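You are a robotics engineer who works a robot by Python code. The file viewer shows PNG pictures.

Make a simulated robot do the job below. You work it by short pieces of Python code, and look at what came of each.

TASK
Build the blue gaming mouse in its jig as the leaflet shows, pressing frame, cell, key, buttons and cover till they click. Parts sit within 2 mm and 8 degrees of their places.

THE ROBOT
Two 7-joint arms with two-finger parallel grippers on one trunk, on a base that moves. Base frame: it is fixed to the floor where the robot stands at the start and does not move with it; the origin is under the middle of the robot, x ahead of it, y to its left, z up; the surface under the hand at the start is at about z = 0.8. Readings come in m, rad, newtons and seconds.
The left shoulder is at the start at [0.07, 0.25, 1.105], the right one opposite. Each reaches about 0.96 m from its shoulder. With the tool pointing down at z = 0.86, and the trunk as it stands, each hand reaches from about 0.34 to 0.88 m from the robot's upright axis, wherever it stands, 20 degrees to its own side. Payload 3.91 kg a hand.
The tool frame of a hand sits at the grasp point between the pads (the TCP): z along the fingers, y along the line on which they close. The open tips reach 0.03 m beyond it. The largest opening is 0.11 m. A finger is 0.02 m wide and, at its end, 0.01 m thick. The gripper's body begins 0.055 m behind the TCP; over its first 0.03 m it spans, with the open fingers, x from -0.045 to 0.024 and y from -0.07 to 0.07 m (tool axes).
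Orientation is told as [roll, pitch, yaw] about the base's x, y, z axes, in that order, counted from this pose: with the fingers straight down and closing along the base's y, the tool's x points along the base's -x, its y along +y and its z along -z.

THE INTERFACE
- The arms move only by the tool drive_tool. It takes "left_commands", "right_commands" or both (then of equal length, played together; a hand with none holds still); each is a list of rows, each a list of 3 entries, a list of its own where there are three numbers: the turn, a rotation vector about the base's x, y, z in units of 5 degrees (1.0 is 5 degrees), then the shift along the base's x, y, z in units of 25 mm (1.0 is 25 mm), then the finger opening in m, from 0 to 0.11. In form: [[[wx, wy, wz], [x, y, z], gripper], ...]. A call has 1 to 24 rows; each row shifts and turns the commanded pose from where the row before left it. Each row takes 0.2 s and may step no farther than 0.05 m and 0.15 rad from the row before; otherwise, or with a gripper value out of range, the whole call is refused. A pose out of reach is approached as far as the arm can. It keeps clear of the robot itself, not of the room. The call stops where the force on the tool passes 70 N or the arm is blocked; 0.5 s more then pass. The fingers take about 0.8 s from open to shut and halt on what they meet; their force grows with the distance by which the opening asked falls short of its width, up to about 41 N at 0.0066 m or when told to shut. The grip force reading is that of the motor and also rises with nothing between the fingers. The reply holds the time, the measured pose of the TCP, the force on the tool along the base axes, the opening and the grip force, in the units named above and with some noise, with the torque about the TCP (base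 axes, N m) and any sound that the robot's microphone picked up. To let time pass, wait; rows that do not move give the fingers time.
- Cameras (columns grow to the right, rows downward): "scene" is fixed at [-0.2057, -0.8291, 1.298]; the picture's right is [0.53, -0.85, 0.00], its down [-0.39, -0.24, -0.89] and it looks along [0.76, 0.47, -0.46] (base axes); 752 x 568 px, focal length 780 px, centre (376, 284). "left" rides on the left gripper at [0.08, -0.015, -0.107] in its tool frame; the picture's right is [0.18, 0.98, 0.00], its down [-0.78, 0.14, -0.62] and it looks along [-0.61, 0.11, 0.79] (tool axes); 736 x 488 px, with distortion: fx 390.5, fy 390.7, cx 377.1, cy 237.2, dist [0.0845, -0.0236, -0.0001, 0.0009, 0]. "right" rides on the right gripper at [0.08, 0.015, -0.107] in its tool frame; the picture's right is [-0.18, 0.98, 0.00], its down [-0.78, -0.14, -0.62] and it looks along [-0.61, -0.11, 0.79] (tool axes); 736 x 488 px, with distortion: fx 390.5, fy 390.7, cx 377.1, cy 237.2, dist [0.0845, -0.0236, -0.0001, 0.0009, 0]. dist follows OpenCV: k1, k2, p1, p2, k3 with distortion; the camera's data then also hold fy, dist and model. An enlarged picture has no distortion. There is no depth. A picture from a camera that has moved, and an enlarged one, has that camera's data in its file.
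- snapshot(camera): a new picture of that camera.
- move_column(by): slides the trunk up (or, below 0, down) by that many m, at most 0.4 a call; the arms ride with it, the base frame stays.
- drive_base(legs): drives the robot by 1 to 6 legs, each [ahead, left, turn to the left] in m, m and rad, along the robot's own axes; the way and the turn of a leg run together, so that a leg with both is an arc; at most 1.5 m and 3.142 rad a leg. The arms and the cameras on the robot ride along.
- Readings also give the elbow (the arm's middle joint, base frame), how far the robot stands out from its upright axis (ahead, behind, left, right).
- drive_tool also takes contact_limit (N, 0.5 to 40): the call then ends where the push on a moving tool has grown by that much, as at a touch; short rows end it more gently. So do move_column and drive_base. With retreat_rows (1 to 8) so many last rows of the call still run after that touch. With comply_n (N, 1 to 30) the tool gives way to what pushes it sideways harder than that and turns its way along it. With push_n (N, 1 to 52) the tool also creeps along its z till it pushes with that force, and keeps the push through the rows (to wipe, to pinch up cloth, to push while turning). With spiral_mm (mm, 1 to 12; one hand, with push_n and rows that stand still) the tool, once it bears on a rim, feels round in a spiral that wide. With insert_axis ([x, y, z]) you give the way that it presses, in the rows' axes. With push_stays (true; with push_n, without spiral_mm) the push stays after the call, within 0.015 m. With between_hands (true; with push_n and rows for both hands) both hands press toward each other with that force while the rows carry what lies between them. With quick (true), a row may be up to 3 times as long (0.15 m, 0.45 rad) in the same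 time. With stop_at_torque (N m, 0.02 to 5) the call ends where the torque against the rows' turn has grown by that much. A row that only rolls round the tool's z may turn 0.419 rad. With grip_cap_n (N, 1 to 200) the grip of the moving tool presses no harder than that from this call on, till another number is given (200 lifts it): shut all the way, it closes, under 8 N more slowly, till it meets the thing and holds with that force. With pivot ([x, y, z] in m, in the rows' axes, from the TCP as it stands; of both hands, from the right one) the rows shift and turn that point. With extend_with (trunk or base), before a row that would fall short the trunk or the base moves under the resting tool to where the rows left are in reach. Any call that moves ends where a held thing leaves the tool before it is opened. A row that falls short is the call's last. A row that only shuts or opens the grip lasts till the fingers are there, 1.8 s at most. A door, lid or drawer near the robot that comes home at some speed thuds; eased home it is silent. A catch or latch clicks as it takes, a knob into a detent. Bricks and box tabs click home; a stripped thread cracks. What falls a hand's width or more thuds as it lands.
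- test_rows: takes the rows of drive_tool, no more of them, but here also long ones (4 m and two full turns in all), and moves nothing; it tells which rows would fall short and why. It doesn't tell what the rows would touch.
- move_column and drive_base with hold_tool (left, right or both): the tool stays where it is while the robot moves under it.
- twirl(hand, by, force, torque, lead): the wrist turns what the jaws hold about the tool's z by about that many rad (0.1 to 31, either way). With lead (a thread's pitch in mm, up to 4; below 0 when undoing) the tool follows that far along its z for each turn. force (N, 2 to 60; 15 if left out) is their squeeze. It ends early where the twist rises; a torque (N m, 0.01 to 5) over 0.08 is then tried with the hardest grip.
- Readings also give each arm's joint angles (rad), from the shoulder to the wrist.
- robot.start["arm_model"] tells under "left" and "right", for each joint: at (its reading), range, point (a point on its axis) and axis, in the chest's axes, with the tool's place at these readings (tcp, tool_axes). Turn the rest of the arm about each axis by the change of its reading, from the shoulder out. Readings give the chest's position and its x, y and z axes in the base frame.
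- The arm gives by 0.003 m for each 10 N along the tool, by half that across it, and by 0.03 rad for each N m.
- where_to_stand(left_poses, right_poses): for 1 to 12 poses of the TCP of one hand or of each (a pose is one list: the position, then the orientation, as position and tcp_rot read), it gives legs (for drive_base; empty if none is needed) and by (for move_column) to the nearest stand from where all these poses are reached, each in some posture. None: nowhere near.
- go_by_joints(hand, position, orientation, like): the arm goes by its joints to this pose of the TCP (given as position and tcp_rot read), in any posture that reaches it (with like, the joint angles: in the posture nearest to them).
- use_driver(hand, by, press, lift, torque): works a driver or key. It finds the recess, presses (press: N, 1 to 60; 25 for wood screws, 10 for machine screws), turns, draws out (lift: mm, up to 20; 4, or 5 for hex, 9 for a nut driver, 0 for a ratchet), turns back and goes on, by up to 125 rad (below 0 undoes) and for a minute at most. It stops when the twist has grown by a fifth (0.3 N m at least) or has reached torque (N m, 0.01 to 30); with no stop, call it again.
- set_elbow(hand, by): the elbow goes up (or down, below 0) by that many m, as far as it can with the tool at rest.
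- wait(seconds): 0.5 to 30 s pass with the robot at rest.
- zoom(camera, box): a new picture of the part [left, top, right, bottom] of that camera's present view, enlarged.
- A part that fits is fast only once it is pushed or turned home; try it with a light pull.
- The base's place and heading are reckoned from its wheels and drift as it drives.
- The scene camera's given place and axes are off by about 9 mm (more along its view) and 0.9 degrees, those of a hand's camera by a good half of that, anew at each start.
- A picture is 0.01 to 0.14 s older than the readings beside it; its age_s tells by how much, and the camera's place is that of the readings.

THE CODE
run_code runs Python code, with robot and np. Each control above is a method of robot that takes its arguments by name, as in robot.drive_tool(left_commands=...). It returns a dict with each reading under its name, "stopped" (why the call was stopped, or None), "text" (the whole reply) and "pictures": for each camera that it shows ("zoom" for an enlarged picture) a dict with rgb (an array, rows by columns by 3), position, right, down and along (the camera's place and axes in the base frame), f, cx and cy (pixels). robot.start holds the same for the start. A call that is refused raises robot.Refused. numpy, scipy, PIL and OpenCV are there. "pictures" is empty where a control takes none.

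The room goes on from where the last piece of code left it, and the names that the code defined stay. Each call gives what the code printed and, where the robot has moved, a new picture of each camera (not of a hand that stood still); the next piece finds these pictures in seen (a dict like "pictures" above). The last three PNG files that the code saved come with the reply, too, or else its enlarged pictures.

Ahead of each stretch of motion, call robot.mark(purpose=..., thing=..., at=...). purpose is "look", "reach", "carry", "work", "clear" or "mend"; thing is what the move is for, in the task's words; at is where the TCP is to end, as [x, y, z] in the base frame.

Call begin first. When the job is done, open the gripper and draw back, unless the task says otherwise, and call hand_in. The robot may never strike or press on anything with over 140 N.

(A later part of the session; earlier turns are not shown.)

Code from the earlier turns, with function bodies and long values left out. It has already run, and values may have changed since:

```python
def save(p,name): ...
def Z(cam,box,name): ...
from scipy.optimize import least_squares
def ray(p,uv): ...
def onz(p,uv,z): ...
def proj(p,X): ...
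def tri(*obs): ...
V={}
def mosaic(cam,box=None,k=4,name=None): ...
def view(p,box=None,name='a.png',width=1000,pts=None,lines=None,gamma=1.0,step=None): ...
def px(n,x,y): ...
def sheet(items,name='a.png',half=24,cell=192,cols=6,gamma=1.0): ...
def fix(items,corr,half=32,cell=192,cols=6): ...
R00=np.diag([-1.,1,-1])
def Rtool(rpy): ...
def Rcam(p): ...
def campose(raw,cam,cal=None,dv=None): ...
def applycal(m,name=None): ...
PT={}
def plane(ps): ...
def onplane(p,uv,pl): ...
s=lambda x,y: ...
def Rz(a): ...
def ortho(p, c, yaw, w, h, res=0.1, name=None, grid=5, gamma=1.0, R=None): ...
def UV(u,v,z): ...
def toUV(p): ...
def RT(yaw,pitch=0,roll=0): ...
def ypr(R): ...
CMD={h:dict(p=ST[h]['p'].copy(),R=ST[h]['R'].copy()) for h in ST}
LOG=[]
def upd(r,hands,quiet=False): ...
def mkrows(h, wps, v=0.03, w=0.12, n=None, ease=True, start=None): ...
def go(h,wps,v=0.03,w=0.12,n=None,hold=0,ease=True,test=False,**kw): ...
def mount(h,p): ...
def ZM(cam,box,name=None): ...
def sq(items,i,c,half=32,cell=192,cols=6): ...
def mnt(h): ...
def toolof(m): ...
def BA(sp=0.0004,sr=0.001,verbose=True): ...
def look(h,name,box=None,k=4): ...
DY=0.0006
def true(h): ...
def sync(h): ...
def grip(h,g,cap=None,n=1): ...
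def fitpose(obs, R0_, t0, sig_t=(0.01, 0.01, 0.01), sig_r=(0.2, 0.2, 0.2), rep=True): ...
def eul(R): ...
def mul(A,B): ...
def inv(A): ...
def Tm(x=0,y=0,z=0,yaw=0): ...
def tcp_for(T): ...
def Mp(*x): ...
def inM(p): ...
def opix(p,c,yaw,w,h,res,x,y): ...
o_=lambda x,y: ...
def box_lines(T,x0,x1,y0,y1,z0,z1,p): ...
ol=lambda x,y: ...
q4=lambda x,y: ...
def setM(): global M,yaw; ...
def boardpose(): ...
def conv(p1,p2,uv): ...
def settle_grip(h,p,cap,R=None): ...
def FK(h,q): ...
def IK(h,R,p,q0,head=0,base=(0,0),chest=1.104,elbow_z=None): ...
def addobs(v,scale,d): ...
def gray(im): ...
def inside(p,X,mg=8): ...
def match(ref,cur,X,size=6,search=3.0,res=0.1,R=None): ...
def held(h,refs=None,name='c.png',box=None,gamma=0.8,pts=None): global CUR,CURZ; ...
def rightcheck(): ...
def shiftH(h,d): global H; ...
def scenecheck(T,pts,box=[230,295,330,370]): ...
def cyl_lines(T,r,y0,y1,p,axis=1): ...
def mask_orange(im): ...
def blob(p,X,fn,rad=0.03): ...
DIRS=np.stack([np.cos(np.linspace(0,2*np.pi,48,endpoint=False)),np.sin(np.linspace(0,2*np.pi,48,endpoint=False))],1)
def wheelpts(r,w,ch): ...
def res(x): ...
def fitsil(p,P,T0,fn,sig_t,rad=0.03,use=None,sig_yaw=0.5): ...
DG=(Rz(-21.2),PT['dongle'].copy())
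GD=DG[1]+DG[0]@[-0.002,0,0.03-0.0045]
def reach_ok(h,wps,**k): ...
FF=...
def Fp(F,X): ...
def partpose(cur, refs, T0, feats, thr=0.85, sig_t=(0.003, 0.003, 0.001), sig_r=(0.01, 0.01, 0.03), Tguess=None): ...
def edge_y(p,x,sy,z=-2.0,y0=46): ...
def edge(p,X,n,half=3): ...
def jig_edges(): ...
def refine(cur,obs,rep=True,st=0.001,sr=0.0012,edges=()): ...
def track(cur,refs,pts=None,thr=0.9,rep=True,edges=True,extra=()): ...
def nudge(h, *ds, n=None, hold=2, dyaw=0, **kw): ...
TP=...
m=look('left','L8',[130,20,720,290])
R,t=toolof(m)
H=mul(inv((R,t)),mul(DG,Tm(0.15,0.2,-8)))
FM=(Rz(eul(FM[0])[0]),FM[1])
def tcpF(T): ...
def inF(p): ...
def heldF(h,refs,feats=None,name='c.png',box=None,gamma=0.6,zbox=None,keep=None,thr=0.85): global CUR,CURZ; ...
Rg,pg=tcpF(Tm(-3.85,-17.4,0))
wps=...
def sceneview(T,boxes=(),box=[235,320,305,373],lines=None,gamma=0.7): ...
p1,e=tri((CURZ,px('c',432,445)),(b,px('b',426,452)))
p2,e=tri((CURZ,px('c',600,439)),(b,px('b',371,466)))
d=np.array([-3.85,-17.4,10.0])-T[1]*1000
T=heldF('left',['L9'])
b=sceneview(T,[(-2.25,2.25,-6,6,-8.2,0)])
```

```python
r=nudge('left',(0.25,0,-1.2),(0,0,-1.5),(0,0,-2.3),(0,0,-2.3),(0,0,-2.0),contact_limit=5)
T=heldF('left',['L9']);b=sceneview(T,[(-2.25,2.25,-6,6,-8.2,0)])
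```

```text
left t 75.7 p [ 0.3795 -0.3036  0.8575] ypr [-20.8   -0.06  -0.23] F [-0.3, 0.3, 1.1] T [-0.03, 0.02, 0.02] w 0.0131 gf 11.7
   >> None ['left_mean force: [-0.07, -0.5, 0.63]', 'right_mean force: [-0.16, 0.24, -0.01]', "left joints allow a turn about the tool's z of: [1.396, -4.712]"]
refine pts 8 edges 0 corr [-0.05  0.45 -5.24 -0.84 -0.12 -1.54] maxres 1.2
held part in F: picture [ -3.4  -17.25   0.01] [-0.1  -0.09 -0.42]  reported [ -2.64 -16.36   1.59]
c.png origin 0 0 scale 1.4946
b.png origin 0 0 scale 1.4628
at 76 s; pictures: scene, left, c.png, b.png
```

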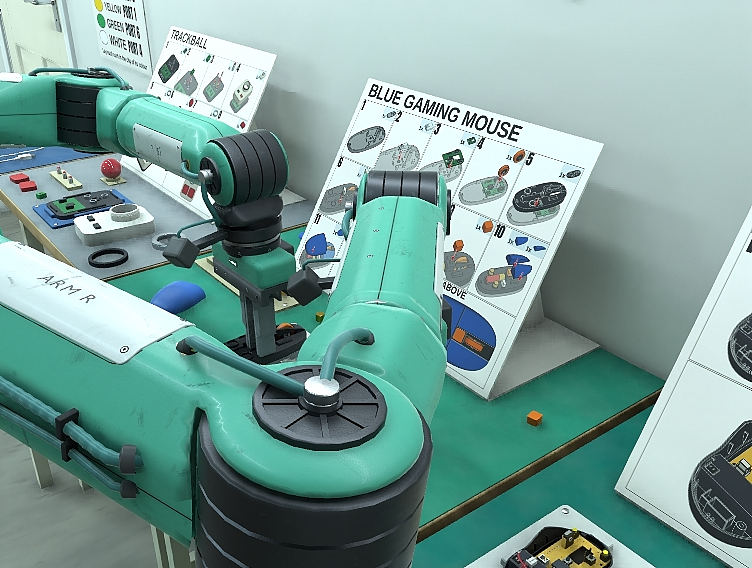

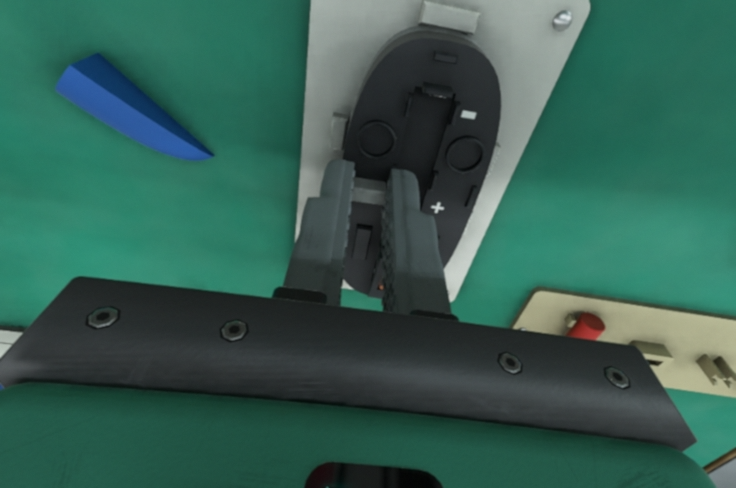

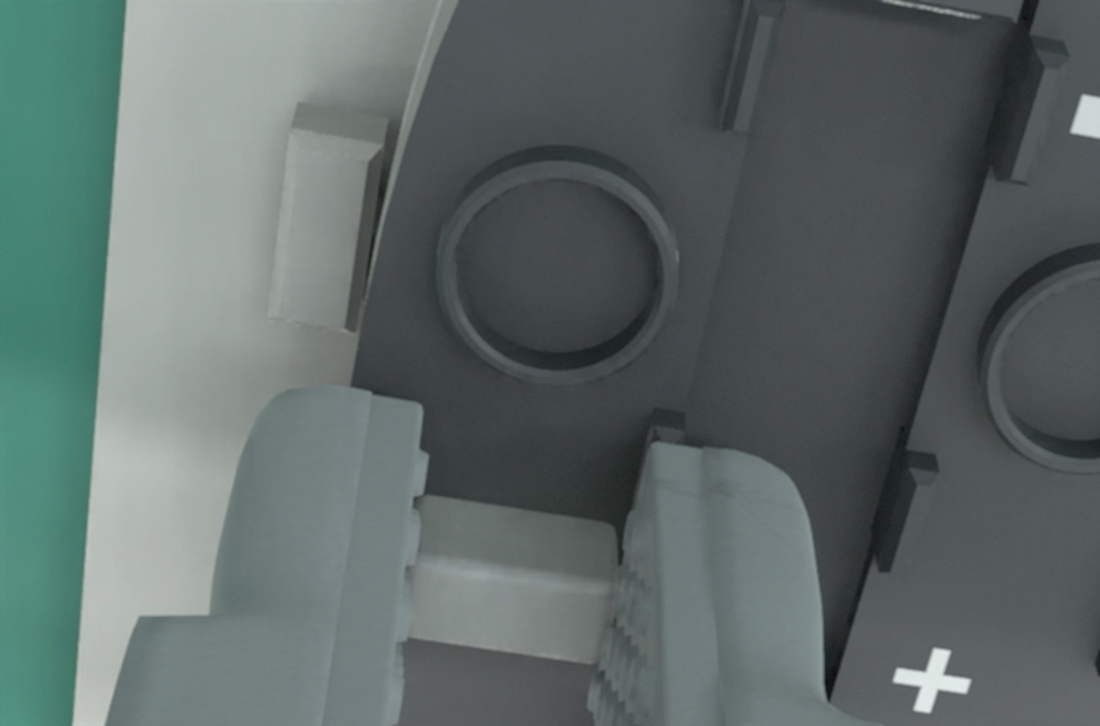

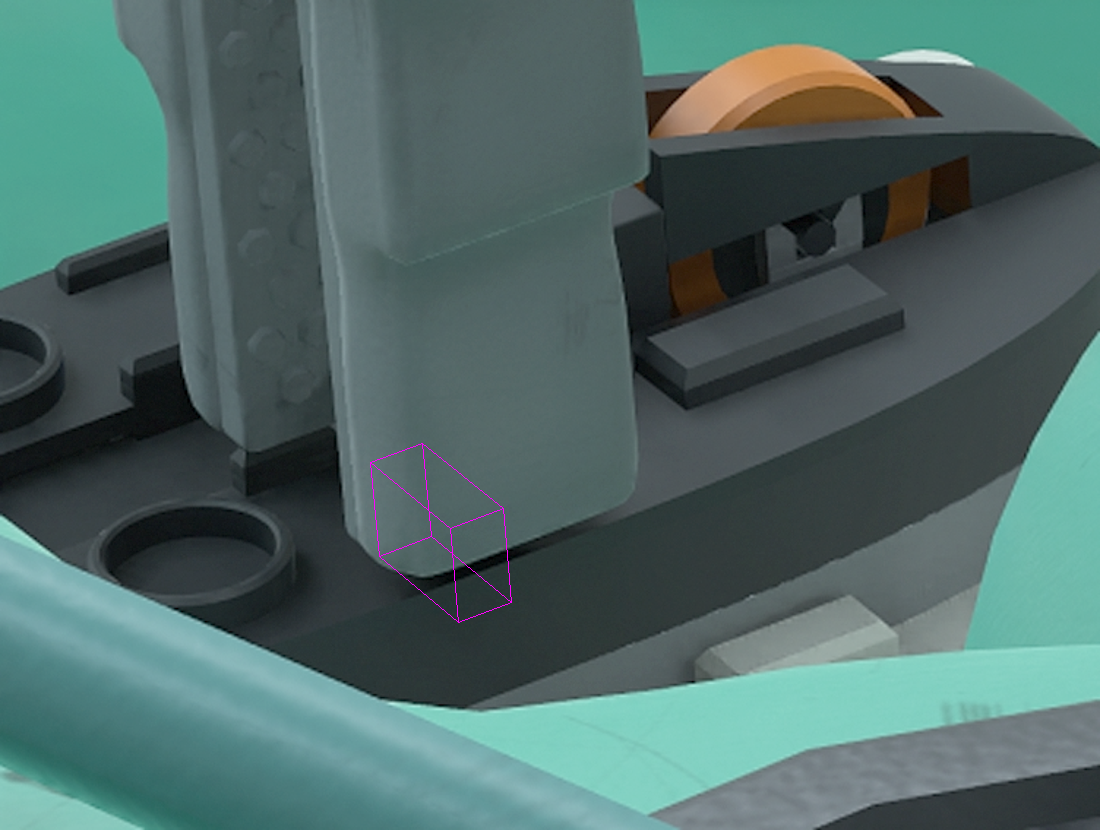

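```python
def mask_cell(im):
    im=im.astype(float);return ((im[...,0]>1.45*im[...,1])|((im[...,0]>1.75*im[...,2])&(im[...,0]>0.9*im[...,1])))&(im[...,0]>35)
def cellpts(r,L,ch=0.3):
    a=np.linspace(0,2*np.pi,90);return np.concatenate([np.stack([xx+0*a,rr*np.cos(a),rr*np.sin(a)],1) for rr,xx in((r-ch,-L/2),(r,-L/2+ch),(r,L/2-ch),(r-ch,L/2))])
c0=onz(V['L7'],np.array((510,280))/.5382,0.8105)
vs=('S0','R0','L0','L5','L7','L6')
sil={v:(blob(V[v],c0,mask_cell,0.04)@DIRS.T).max(0)+0.5 for v in vs}
def resc(x):
    P=cellpts(*x[4:6])/1000@Rz(x[3]).T+x[:3]/1000
    return np.concatenate([(proj(V[v],P)@DIRS.T).max(0)-sil[v] for v in sil])
s_=least_squares(resc,np.r_[c0*1000,-21,7.1,49.5],loss='soft_l1');CE=s_.x;print(CE,np.abs(s_.fun).reshape(len(vs),-1).mean(1))
CT=(Rz(CE[3]),CE[:3]/1000);G=CT[1]+[0,0,0.03-0.0011]
assert abs(CE[2]-810.5)<1.5
t=CMD['left']['p']
robot.mark(purpose='clear',thing='receiver',at=(t+[0,0,0.015]).tolist())
grip('left',0.019)
robot.mark(purpose='reach',thing='cell',at=G.tolist())
r=go('left',[(t+[0,0,0.015],None,None,0.01),(t+UV(0.012,0.025,0.024),None,0.022,0.025),(G+UV(-0.012,-0.02,0.03),RT(CE[3]),0.026),(G+[0,0,0.014],None,None,0.015),(G+[0,0,0.0003],None,None,0.008)],v=0.035,hold=2)
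def attray(refs,keep=None):
    a=ZM('left',[150,0,650,330]);track(a,refs,TP,thr=0.85,edges=False);R,t=toolof(a);CMD['left']=dict(p=t,R=R);print('err',Rz(-21.2).T@(t-G)*1000,ypr(R))
    if keep: V[keep]=a
    b=ZM('scene',[240,265,305,314]);view(b,None,'b.png',1100,lines=cyl_lines(CT,CE[4],-CE[5]/2,CE[5]/2,b,0),pts=proj(b,[t+R@[0.0096,sy*(LOG[-1]['left_gripper_width']/2+DY),0.03] for sy in(1,-1)]));return a
TP+=[onz(V['L7'],np.array(qq)/.5382,z_) for qq,z_ in(((303,52),0.803),((963,410),0.8215),((1010,416),0.8215))]
a=attray(['L7'],'L10')
```

```text
[ 525.9315 -204.6417  810.3969  -21.1571    7.0121   48.9099] [0.7663 0.7557 0.5466 0.4771 0.6716 0.6013]
left t 76.4 p [ 0.3794 -0.3033  0.8574] ypr [-20.8    0.06  -0.11] F [-0.3, 0.1, -0.6] T [-0.02, 0.01, 0.01] w 0.0195 gf 0.0
   >> None ['left_mean force: [-0.13, 0.2, 0.22]', 'right_mean force: [-0.08, 0.25, -0.28]', "left joints allow a turn about the tool's z of: [1.396, -4.712]"]
left t 79.2 p [ 0.5265 -0.2053  0.8378] ypr [-20.91   0.29   0.4 ] F [-0.7, -0.2, -0.7] T [0.01, 0.0, 0.0] w 0.0252 gf 0.0
   >> None ['left_mean force: [-0.22, 0.04, -0.16]', 'right_mean force: [0.01, -0.01, 0.33]', "left joints allow a turn about the tool's z of: [1.047, -5.061]"]
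refine pts 2 edges 0 corr [-0.12 -0.07  0.62  0.22 -0.2   1.43] maxres 3.7
err [ 0.3996 -1.2133  0.0994] [-20.6618   0.4057   0.4644]
b.png origin 0 0 scale 1.4628
at 79 s; pictures: scene, left, b.png
```

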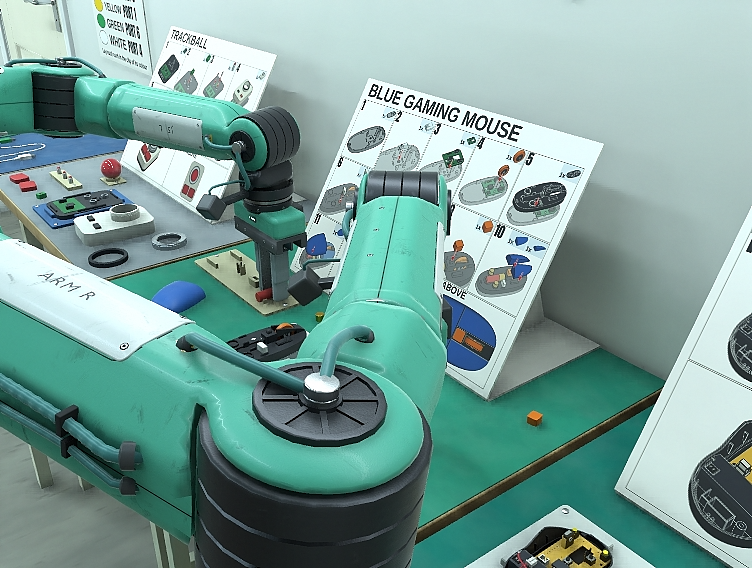

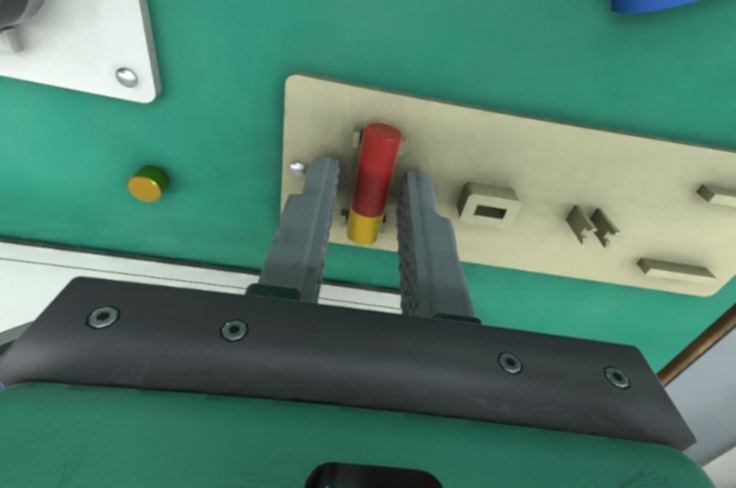

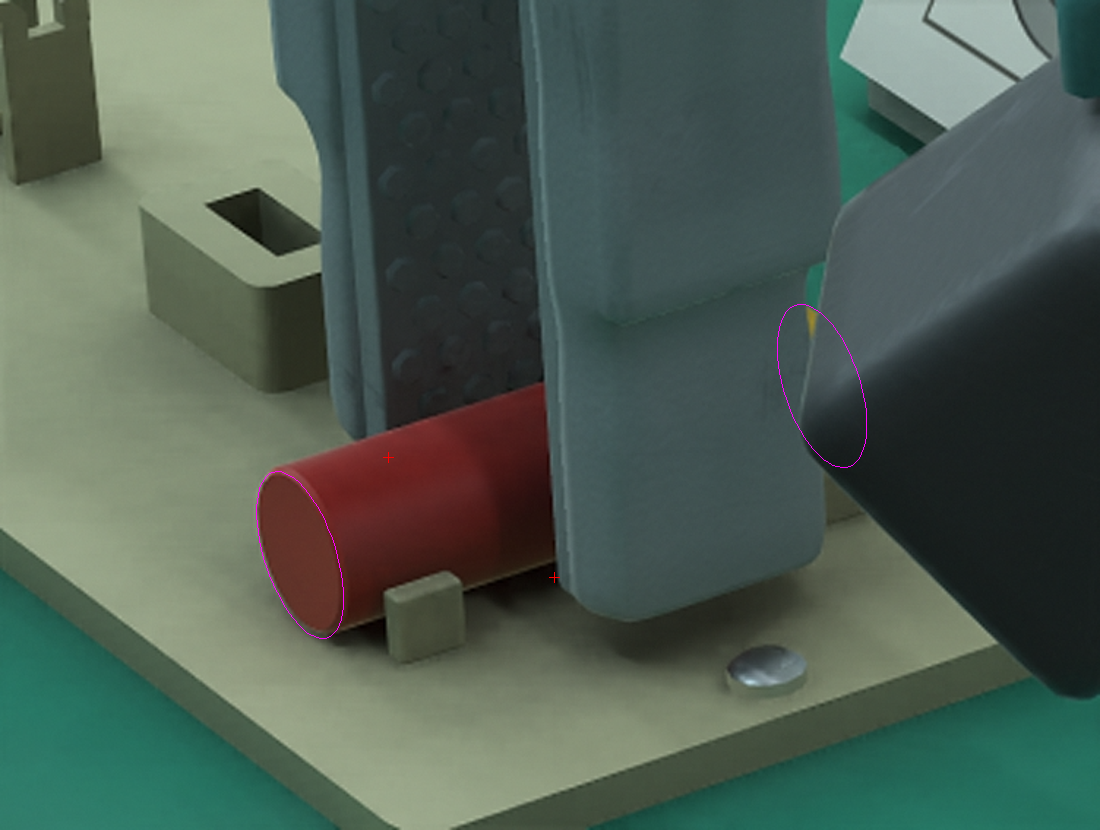

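```python
settle_grip('left',G+UV(0.0004,-0.0002,0),35,R=RT(CE[3]))
a=attray(['L10'],'L11')
z=ZM('left',[270,105,480,255],'c.png');z.update({k:a[k] for k in('position','right','down','along')})
Cs=fitsil(z,cellpts(*CE[4:]),CT,mask_cell,np.array([1,1,0.1]),rad=0.04)
H=mul(inv(toolof(z)),Cs);print(H[1]*1000,eul(R00@H[0]))
view(z,None,'c.png',1100,lines=cyl_lines(Cs,CE[4],-CE[5]/2,CE[5]/2,z,0))
```

```text
left t 80.2 p [ 0.5269 -0.2048  0.8392] ypr [-21.31  -0.34   0.  ] F [0.3, 0.3, 0.2] T [-0.04, -0.03, 0.04] w 0.0126 gf 28.9
   >> None ["left joints allow a turn about the tool's z of: [1.047, -5.061]"]
err (tool-ish axes) [ 0.5136 -0.4065 -0.5289] [-21.1937  -0.2668  -0.0122]
refine pts 4 edges 0 corr [ 0.39 -0.26 -0.56  0.13  0.63  0.93] maxres 0.9
err [0.8239 0.0281 0.4128] [-21.2262  -0.2726   0.0139]
b.png origin 0 0 scale 1.4628
sil shift [-0.03  0.3   0.34  0.18] res 1.46
[ 1.0956  0.2381 28.9697] [ 0.25  0.27 -0.01]
c.png origin 0 0 scale 1.4946
at 80 s; pictures: scene, left, b.png, c.png
```

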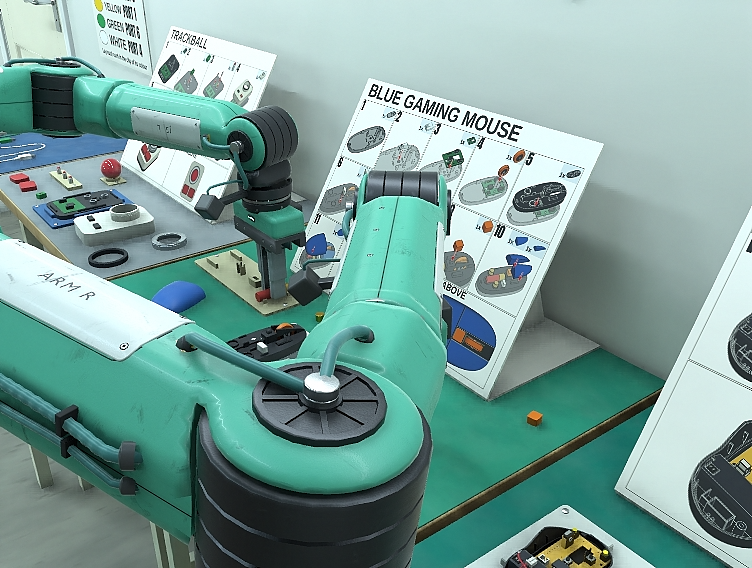

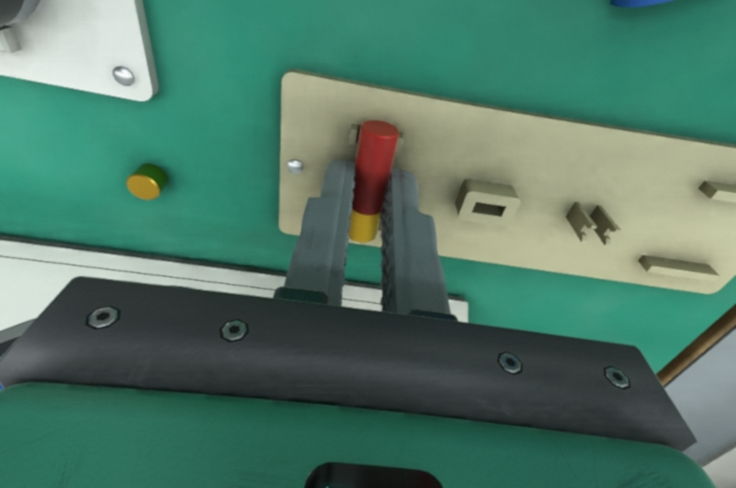

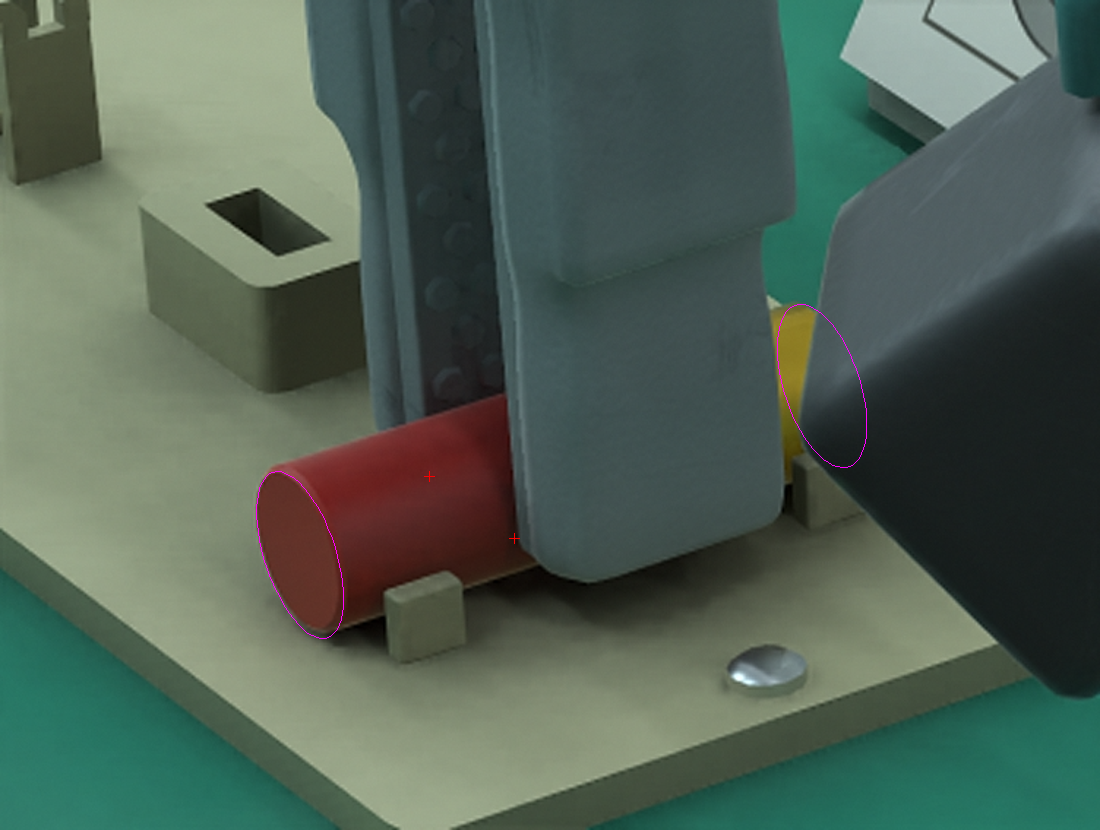

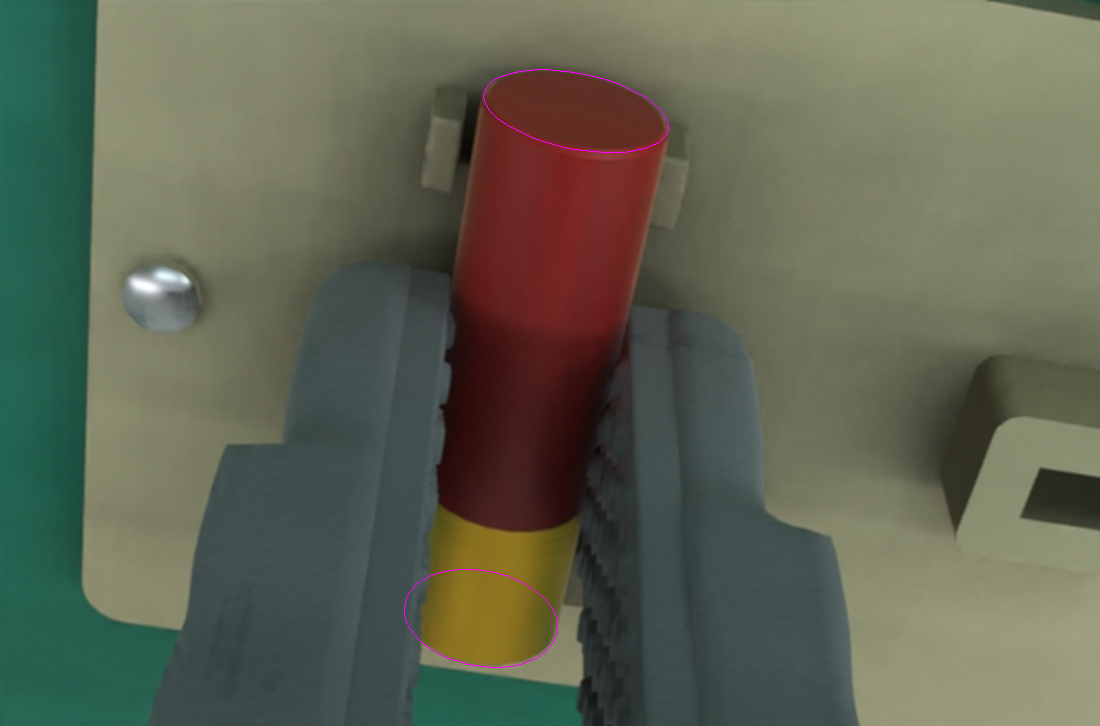

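```python
t=CMD['left']['p'];Rg,pg=tcpF(Tm(-21.15,0,4.9,0.3));print(pg,ypr(Rg))
wps=[(t+[0,0,0.014],None,None,0.01),(t+UV(-0.012,-0.012,0.04),None,None,0.02),(pg+UV(0.012,0.025,0.028),Rg,None),(pg+[0,0,0.018],None,None,0.018),(pg+[0,0,0.0095],None,None,0.007)]
reach_ok('left',wps+[(pg,None,None)])
robot.mark(purpose='carry',thing='cell',at=pg.tolist())
r=go('left',wps,v=0.035,hold=2)
FF2=FF+[(x,sy*y,2.5) for sy in(1,-1) for x,y in((-29.5,22),(-20,22),(-29.5,13))]
T=heldF('left',['L9','R10'],FF2,keep='L12',zbox=[270,85,500,245])
b=sceneview(T,lines=lambda T0,b:cyl_lines(T0,CE[4],-CE[5]/2,CE[5]/2,b,0),box=[220,310,300,370])
```

```text
[ 0.3719 -0.2834  0.8579] [-20.8739  -0.2726   0.0139]
left t 82.9 p [ 0.3731 -0.2833  0.867 ] ypr [-21.37  -0.34  -0.46] F [-0.5, 0.1, -0.7] T [-0.03, 0.04, 0.01] w 0.0126 gf 29.0
   >> None ['left_mean force: [0.24, 0.14, -0.78]', 'right_mean force: [-0.23, -0.03, -0.17]', "left joints allow a turn about the tool's z of: [1.396, -4.712]"]
refine pts 7 edges 0 corr [ 0.27 -0.26 -2.32  1.64 -0.86 -0.66] maxres 4.1
held part in F: picture [-19.78   1.21  13.48] [-0.23  0.03 -0.45]  reported [-21.66   1.58  14.13]
c.png origin 0 0 scale 1.4946
b.png origin 0 0 scale 1.4628
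at 83 s; pictures: scene, left, c.png, b.png
```

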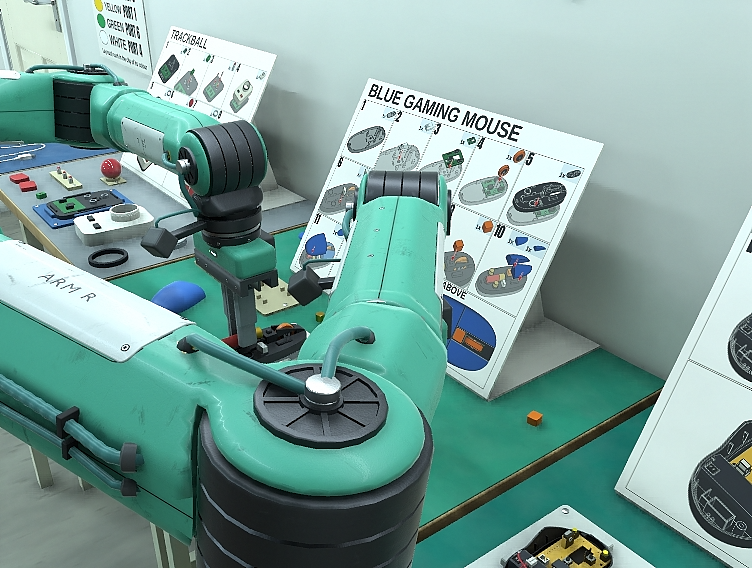

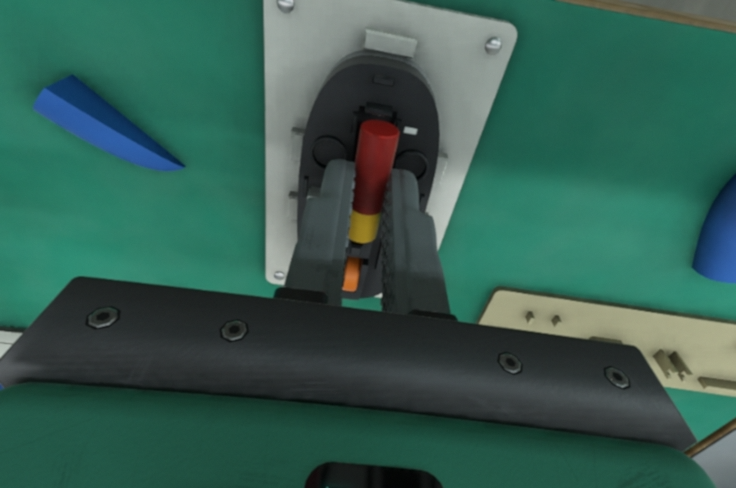

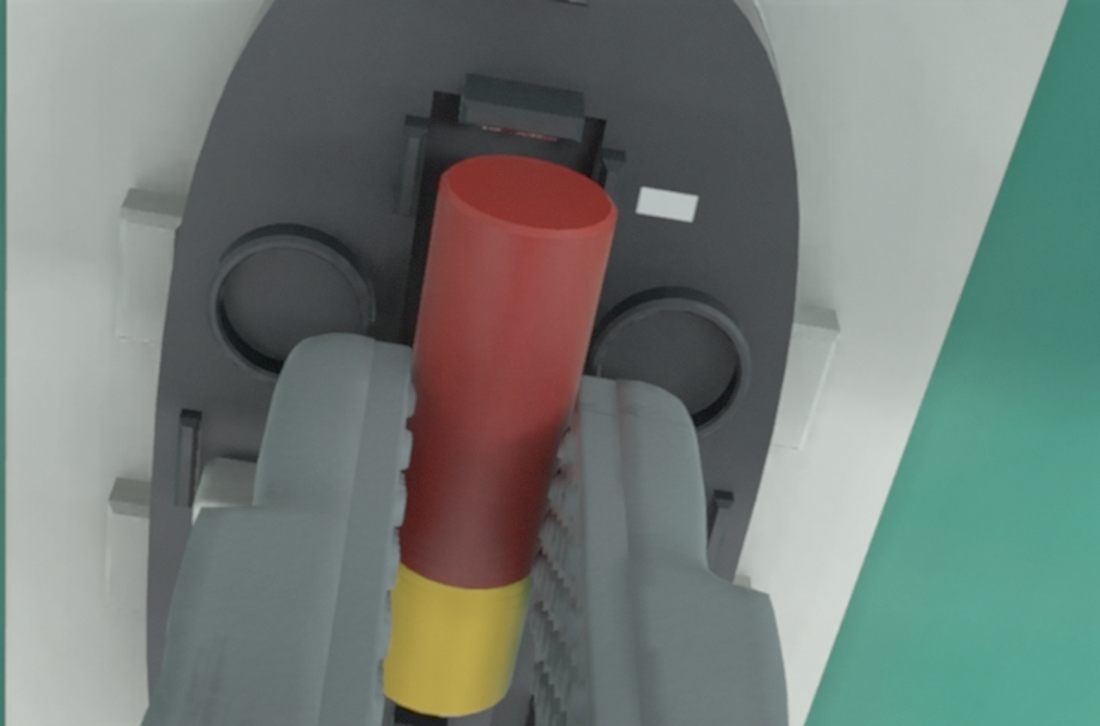

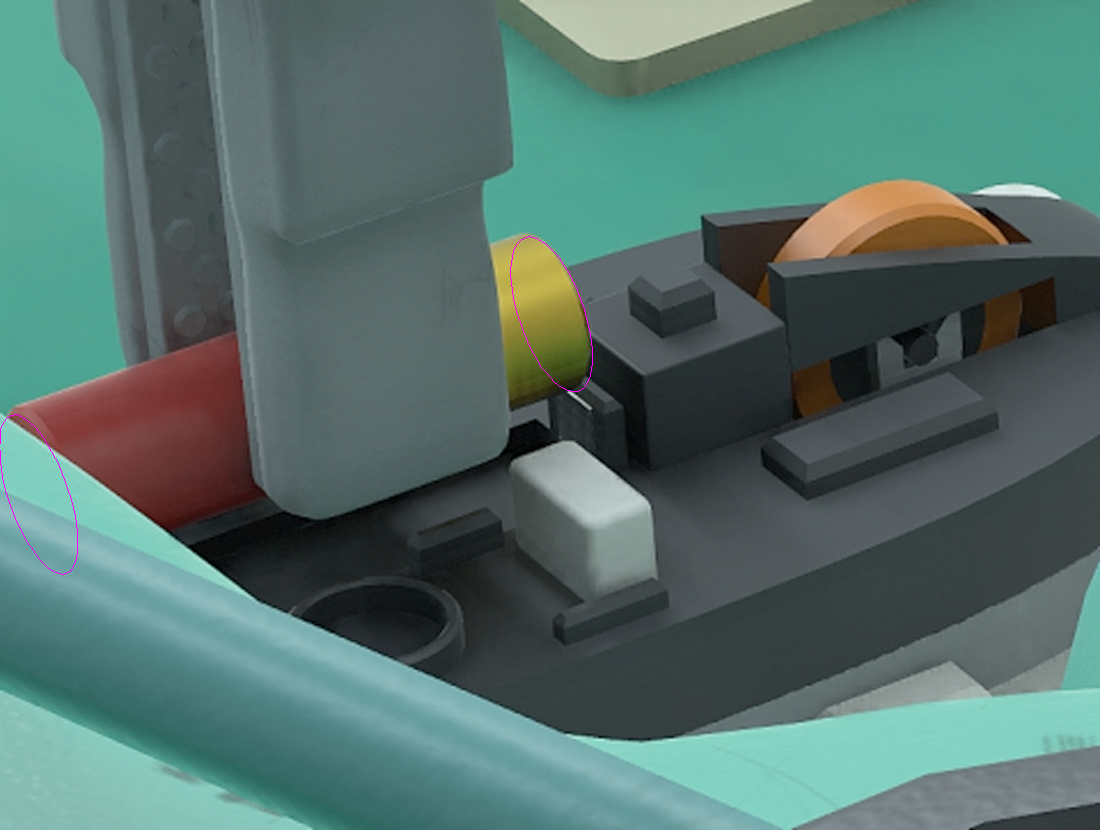

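```python
r=nudge('left',(-1.05,-1.15,-0.5),(0,0,-0.8),(0,0,-1.5),(0,0,-1.5),dyaw=0.2,contact_limit=5)
T=heldF('left',['L12'],FF2,zbox=[270,85,500,245])
b=sceneview(T,lines=lambda T0,b:cyl_lines(T0,CE[4],-CE[5]/2,CE[5]/2,b,0),box=[220,310,300,370])
```

```text
left t 84.3 p [ 0.3714 -0.2823  0.8616] ypr [-20.91  -0.23  -0.34] F [0.1, 0.0, 0.0] T [-0.01, -0.02, 0.04] w 0.0126 gf 29.6
   >> None ['left_mean force: [-0.01, -0.25, -0.87]', 'right_mean force: [-0.12, -0.19, -0.56]', "left joints allow a turn about the tool's z of: [1.396, -4.712]"]
refine pts 8 edges 0 corr [-0.22  0.05 -0.    0.92 -0.98 -0.09] maxres 4.2
held part in F: picture [-20.92  -0.34   9.48] [ 0.4   0.09 -0.38]  reported [-22.13   0.28   9.58]
c.png origin 0 0 scale 1.4946
b.png origin 0 0 scale 1.4628
at 84 s; pictures: scene, left, c.png, b.png
```

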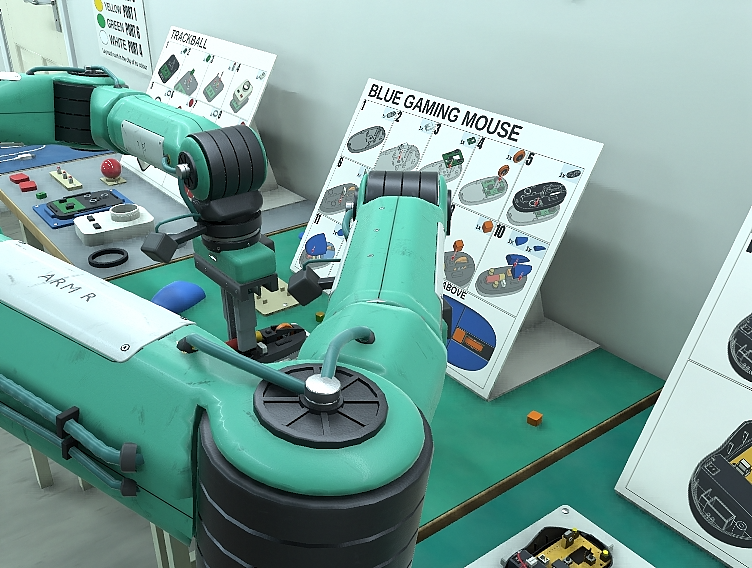

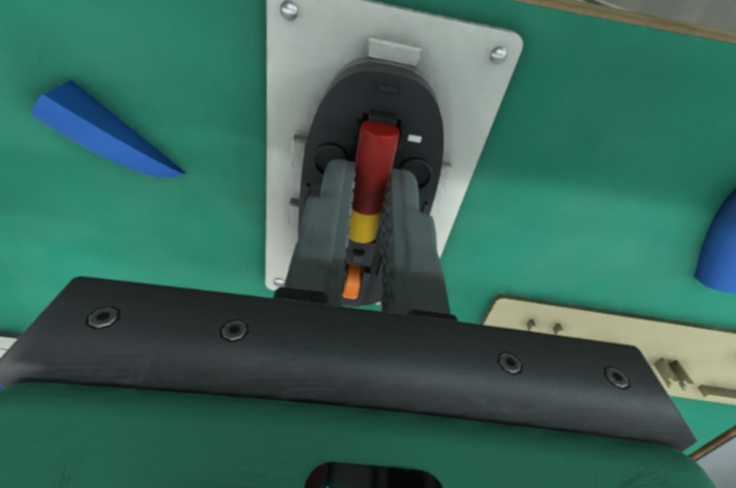

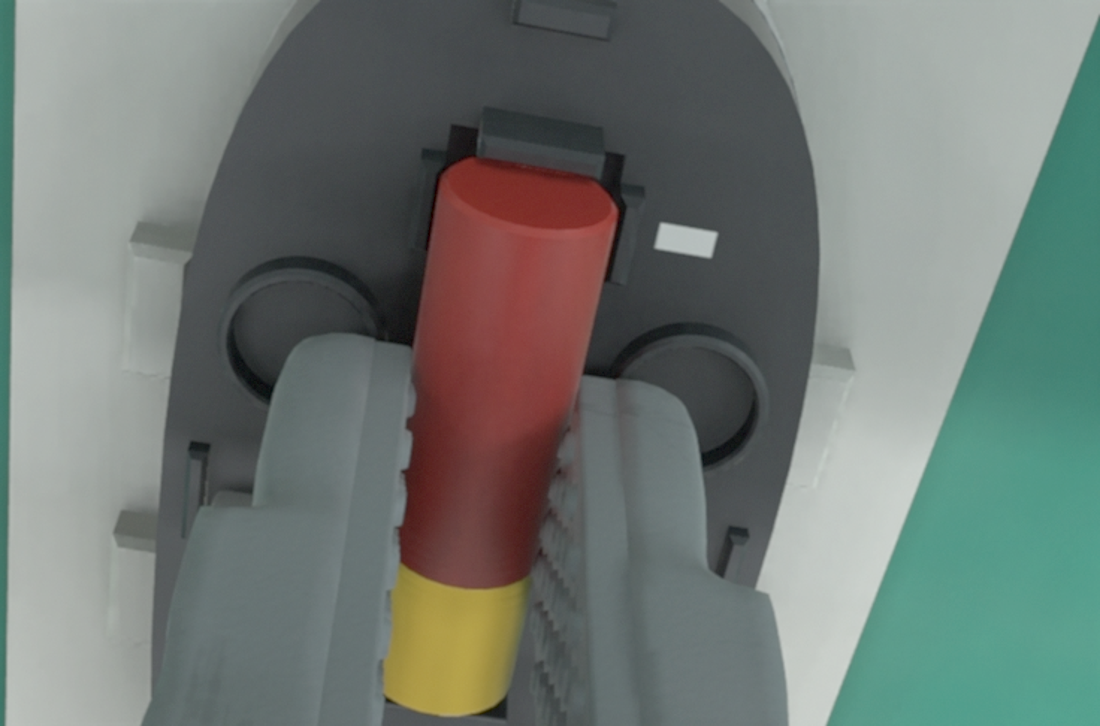

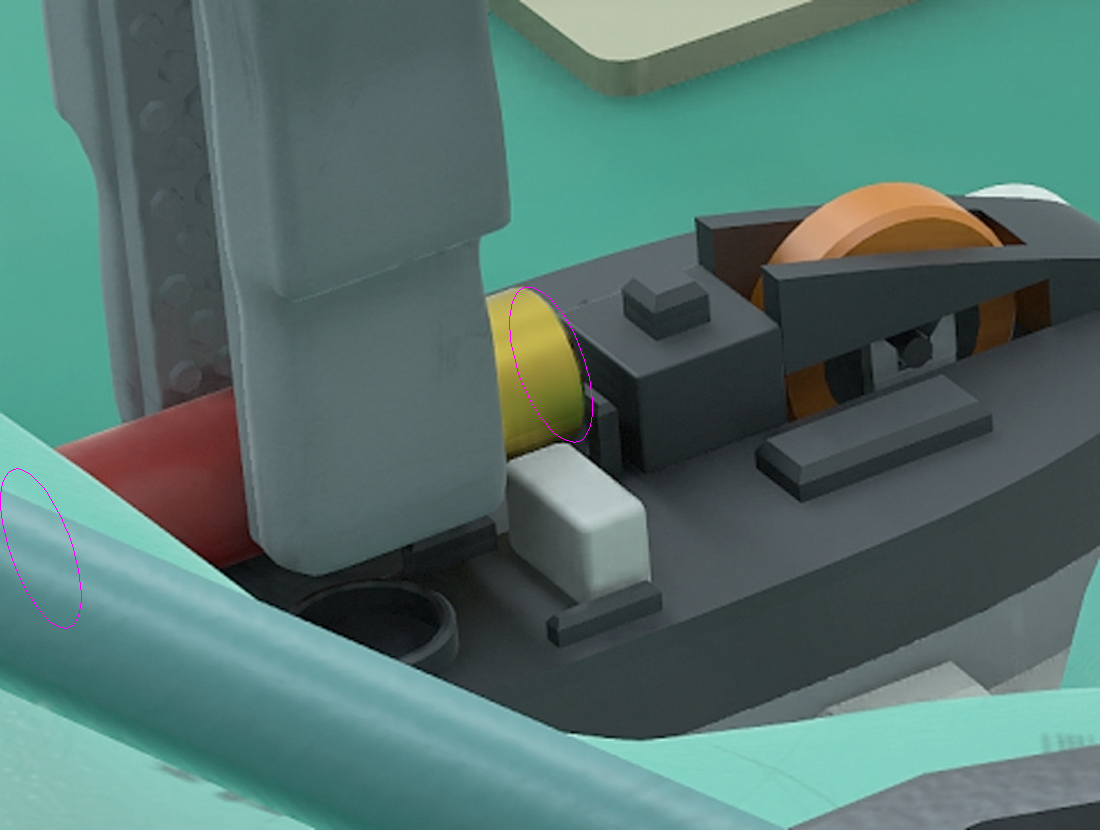

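```python
robot.mark(purpose='work',thing='cell',at=pg.tolist())
r=nudge('left',(0.35,0.15,-1.5),*[(0,0,-1.6)]*5,contact_limit=20)
T=heldF('left',['L12'],FF2,zbox=[270,85,500,245])
b=sceneview(T,lines=lambda T0,b:cyl_lines(T0,CE[4],-CE[5]/2,CE[5]/2,b,0),box=[220,310,300,370])
```

```text
left t 86.1 p [ 0.3718 -0.2832  0.8577] ypr [-20.74  -0.46  -0.57] F [1.4, -0.6, 12.0] T [0.03, -0.08, 0.01] w 0.0126 gf 29.0
   >> None ['left_mean force: [1.83, -0.72, 11.18]', 'right_mean force: [0.22, 0.38, 0.13]', "left joints allow a turn about the tool's z of: [1.396, -4.712]"]
refine pts 9 edges 0 corr [-0.35  0.02  0.72  0.47 -1.2   0.6 ] maxres 2.4
held part in F: picture [-20.51   0.33   4.45] [ 0.55 -0.2  -0.54]  reported [-21.39   1.27   3.85]
c.png origin 0 0 scale 1.4946
b.png origin 0 0 scale 1.4628
at 86 s; pictures: scene, left, c.png, b.png
```

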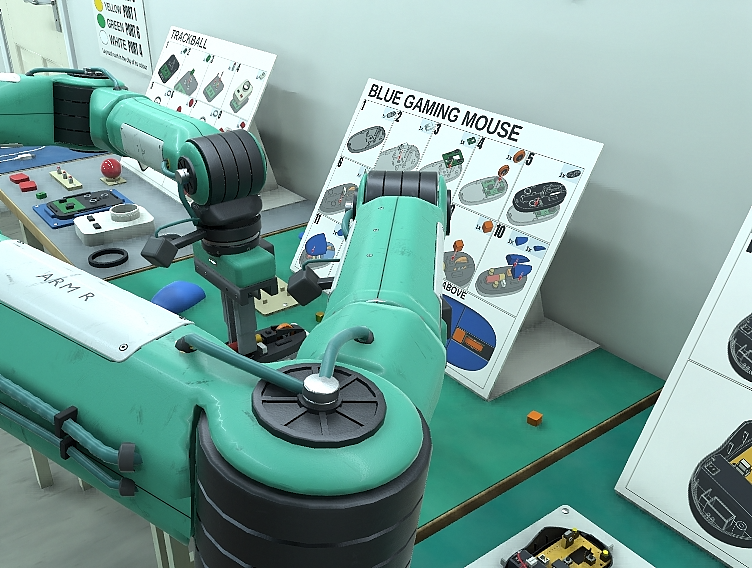

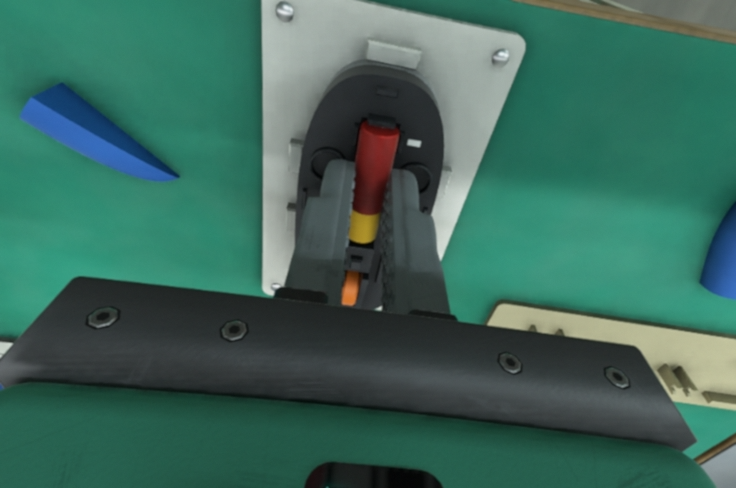

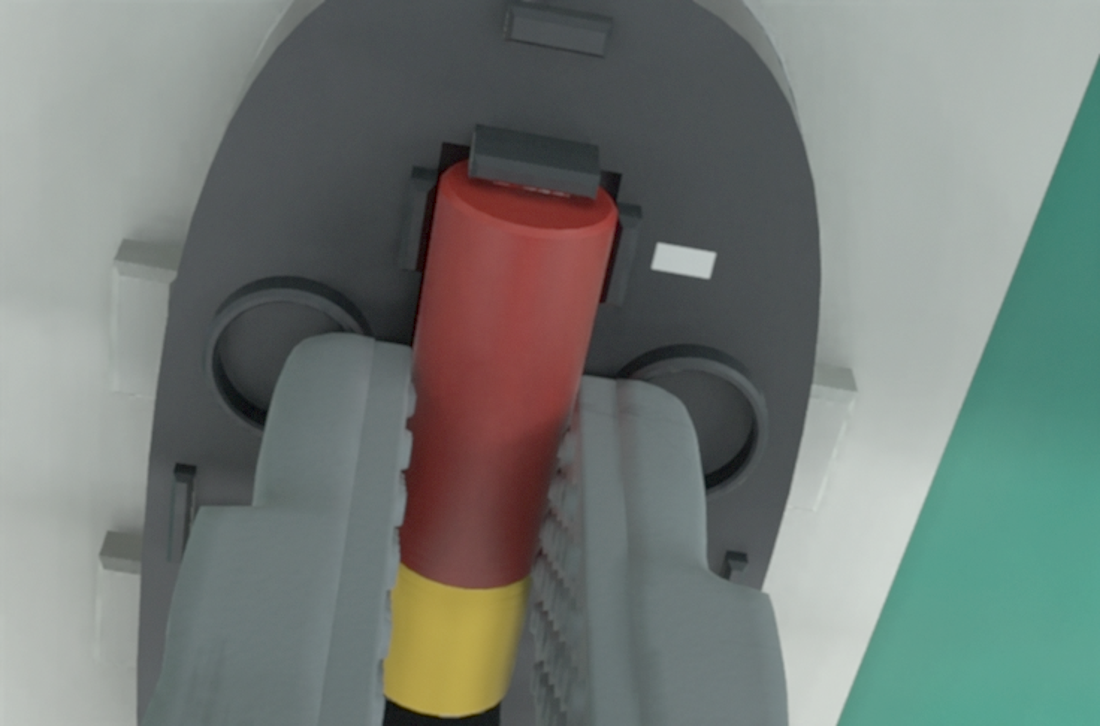

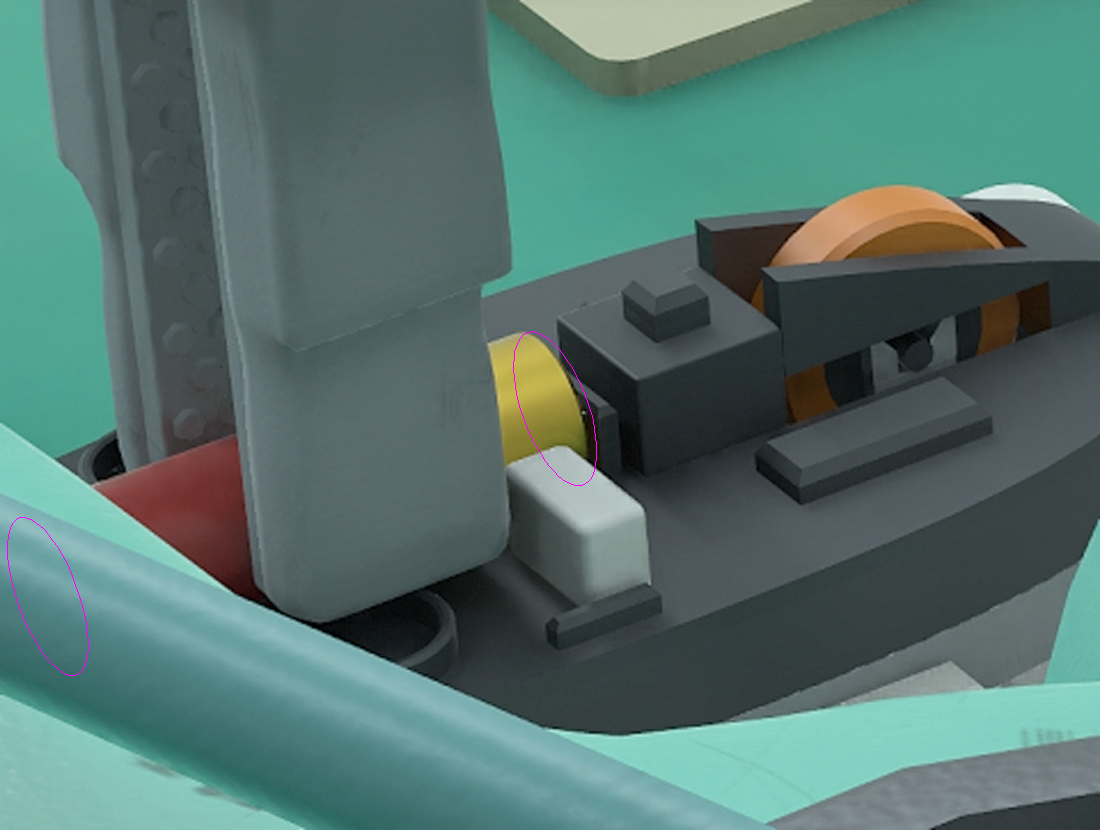

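```python
r=nudge('left',*[(0,0,-1.4)]*3)
T=heldF('left',['L12'],FF2,zbox=[270,85,500,245])
```

```text
left t 87.2 p [ 0.3717 -0.2832  0.8575] ypr [-20.86  -0.57  -0.57] F [0.8, 0.5, 18.9] T [0.03, -0.11, -0.03] w 0.0126 gf 29.5
   >> None ['left_mean force: [1.48, 0.29, 18.38]', 'right_mean force: [-0.07, -0.51, -0.3]', "left joints allow a turn about the tool's z of: [1.396, -4.712]"]
refine pts 9 edges 0 corr [-0.39  0.03  0.9   0.44 -1.09  0.66] maxres 2.4
held part in F: picture [-20.54   0.32   4.36] [ 0.54 -0.32 -0.59]  reported [-21.34   1.16   3.69]
c.png origin 0 0 scale 1.4946
at 87 s; pictures: scene, c.png
```

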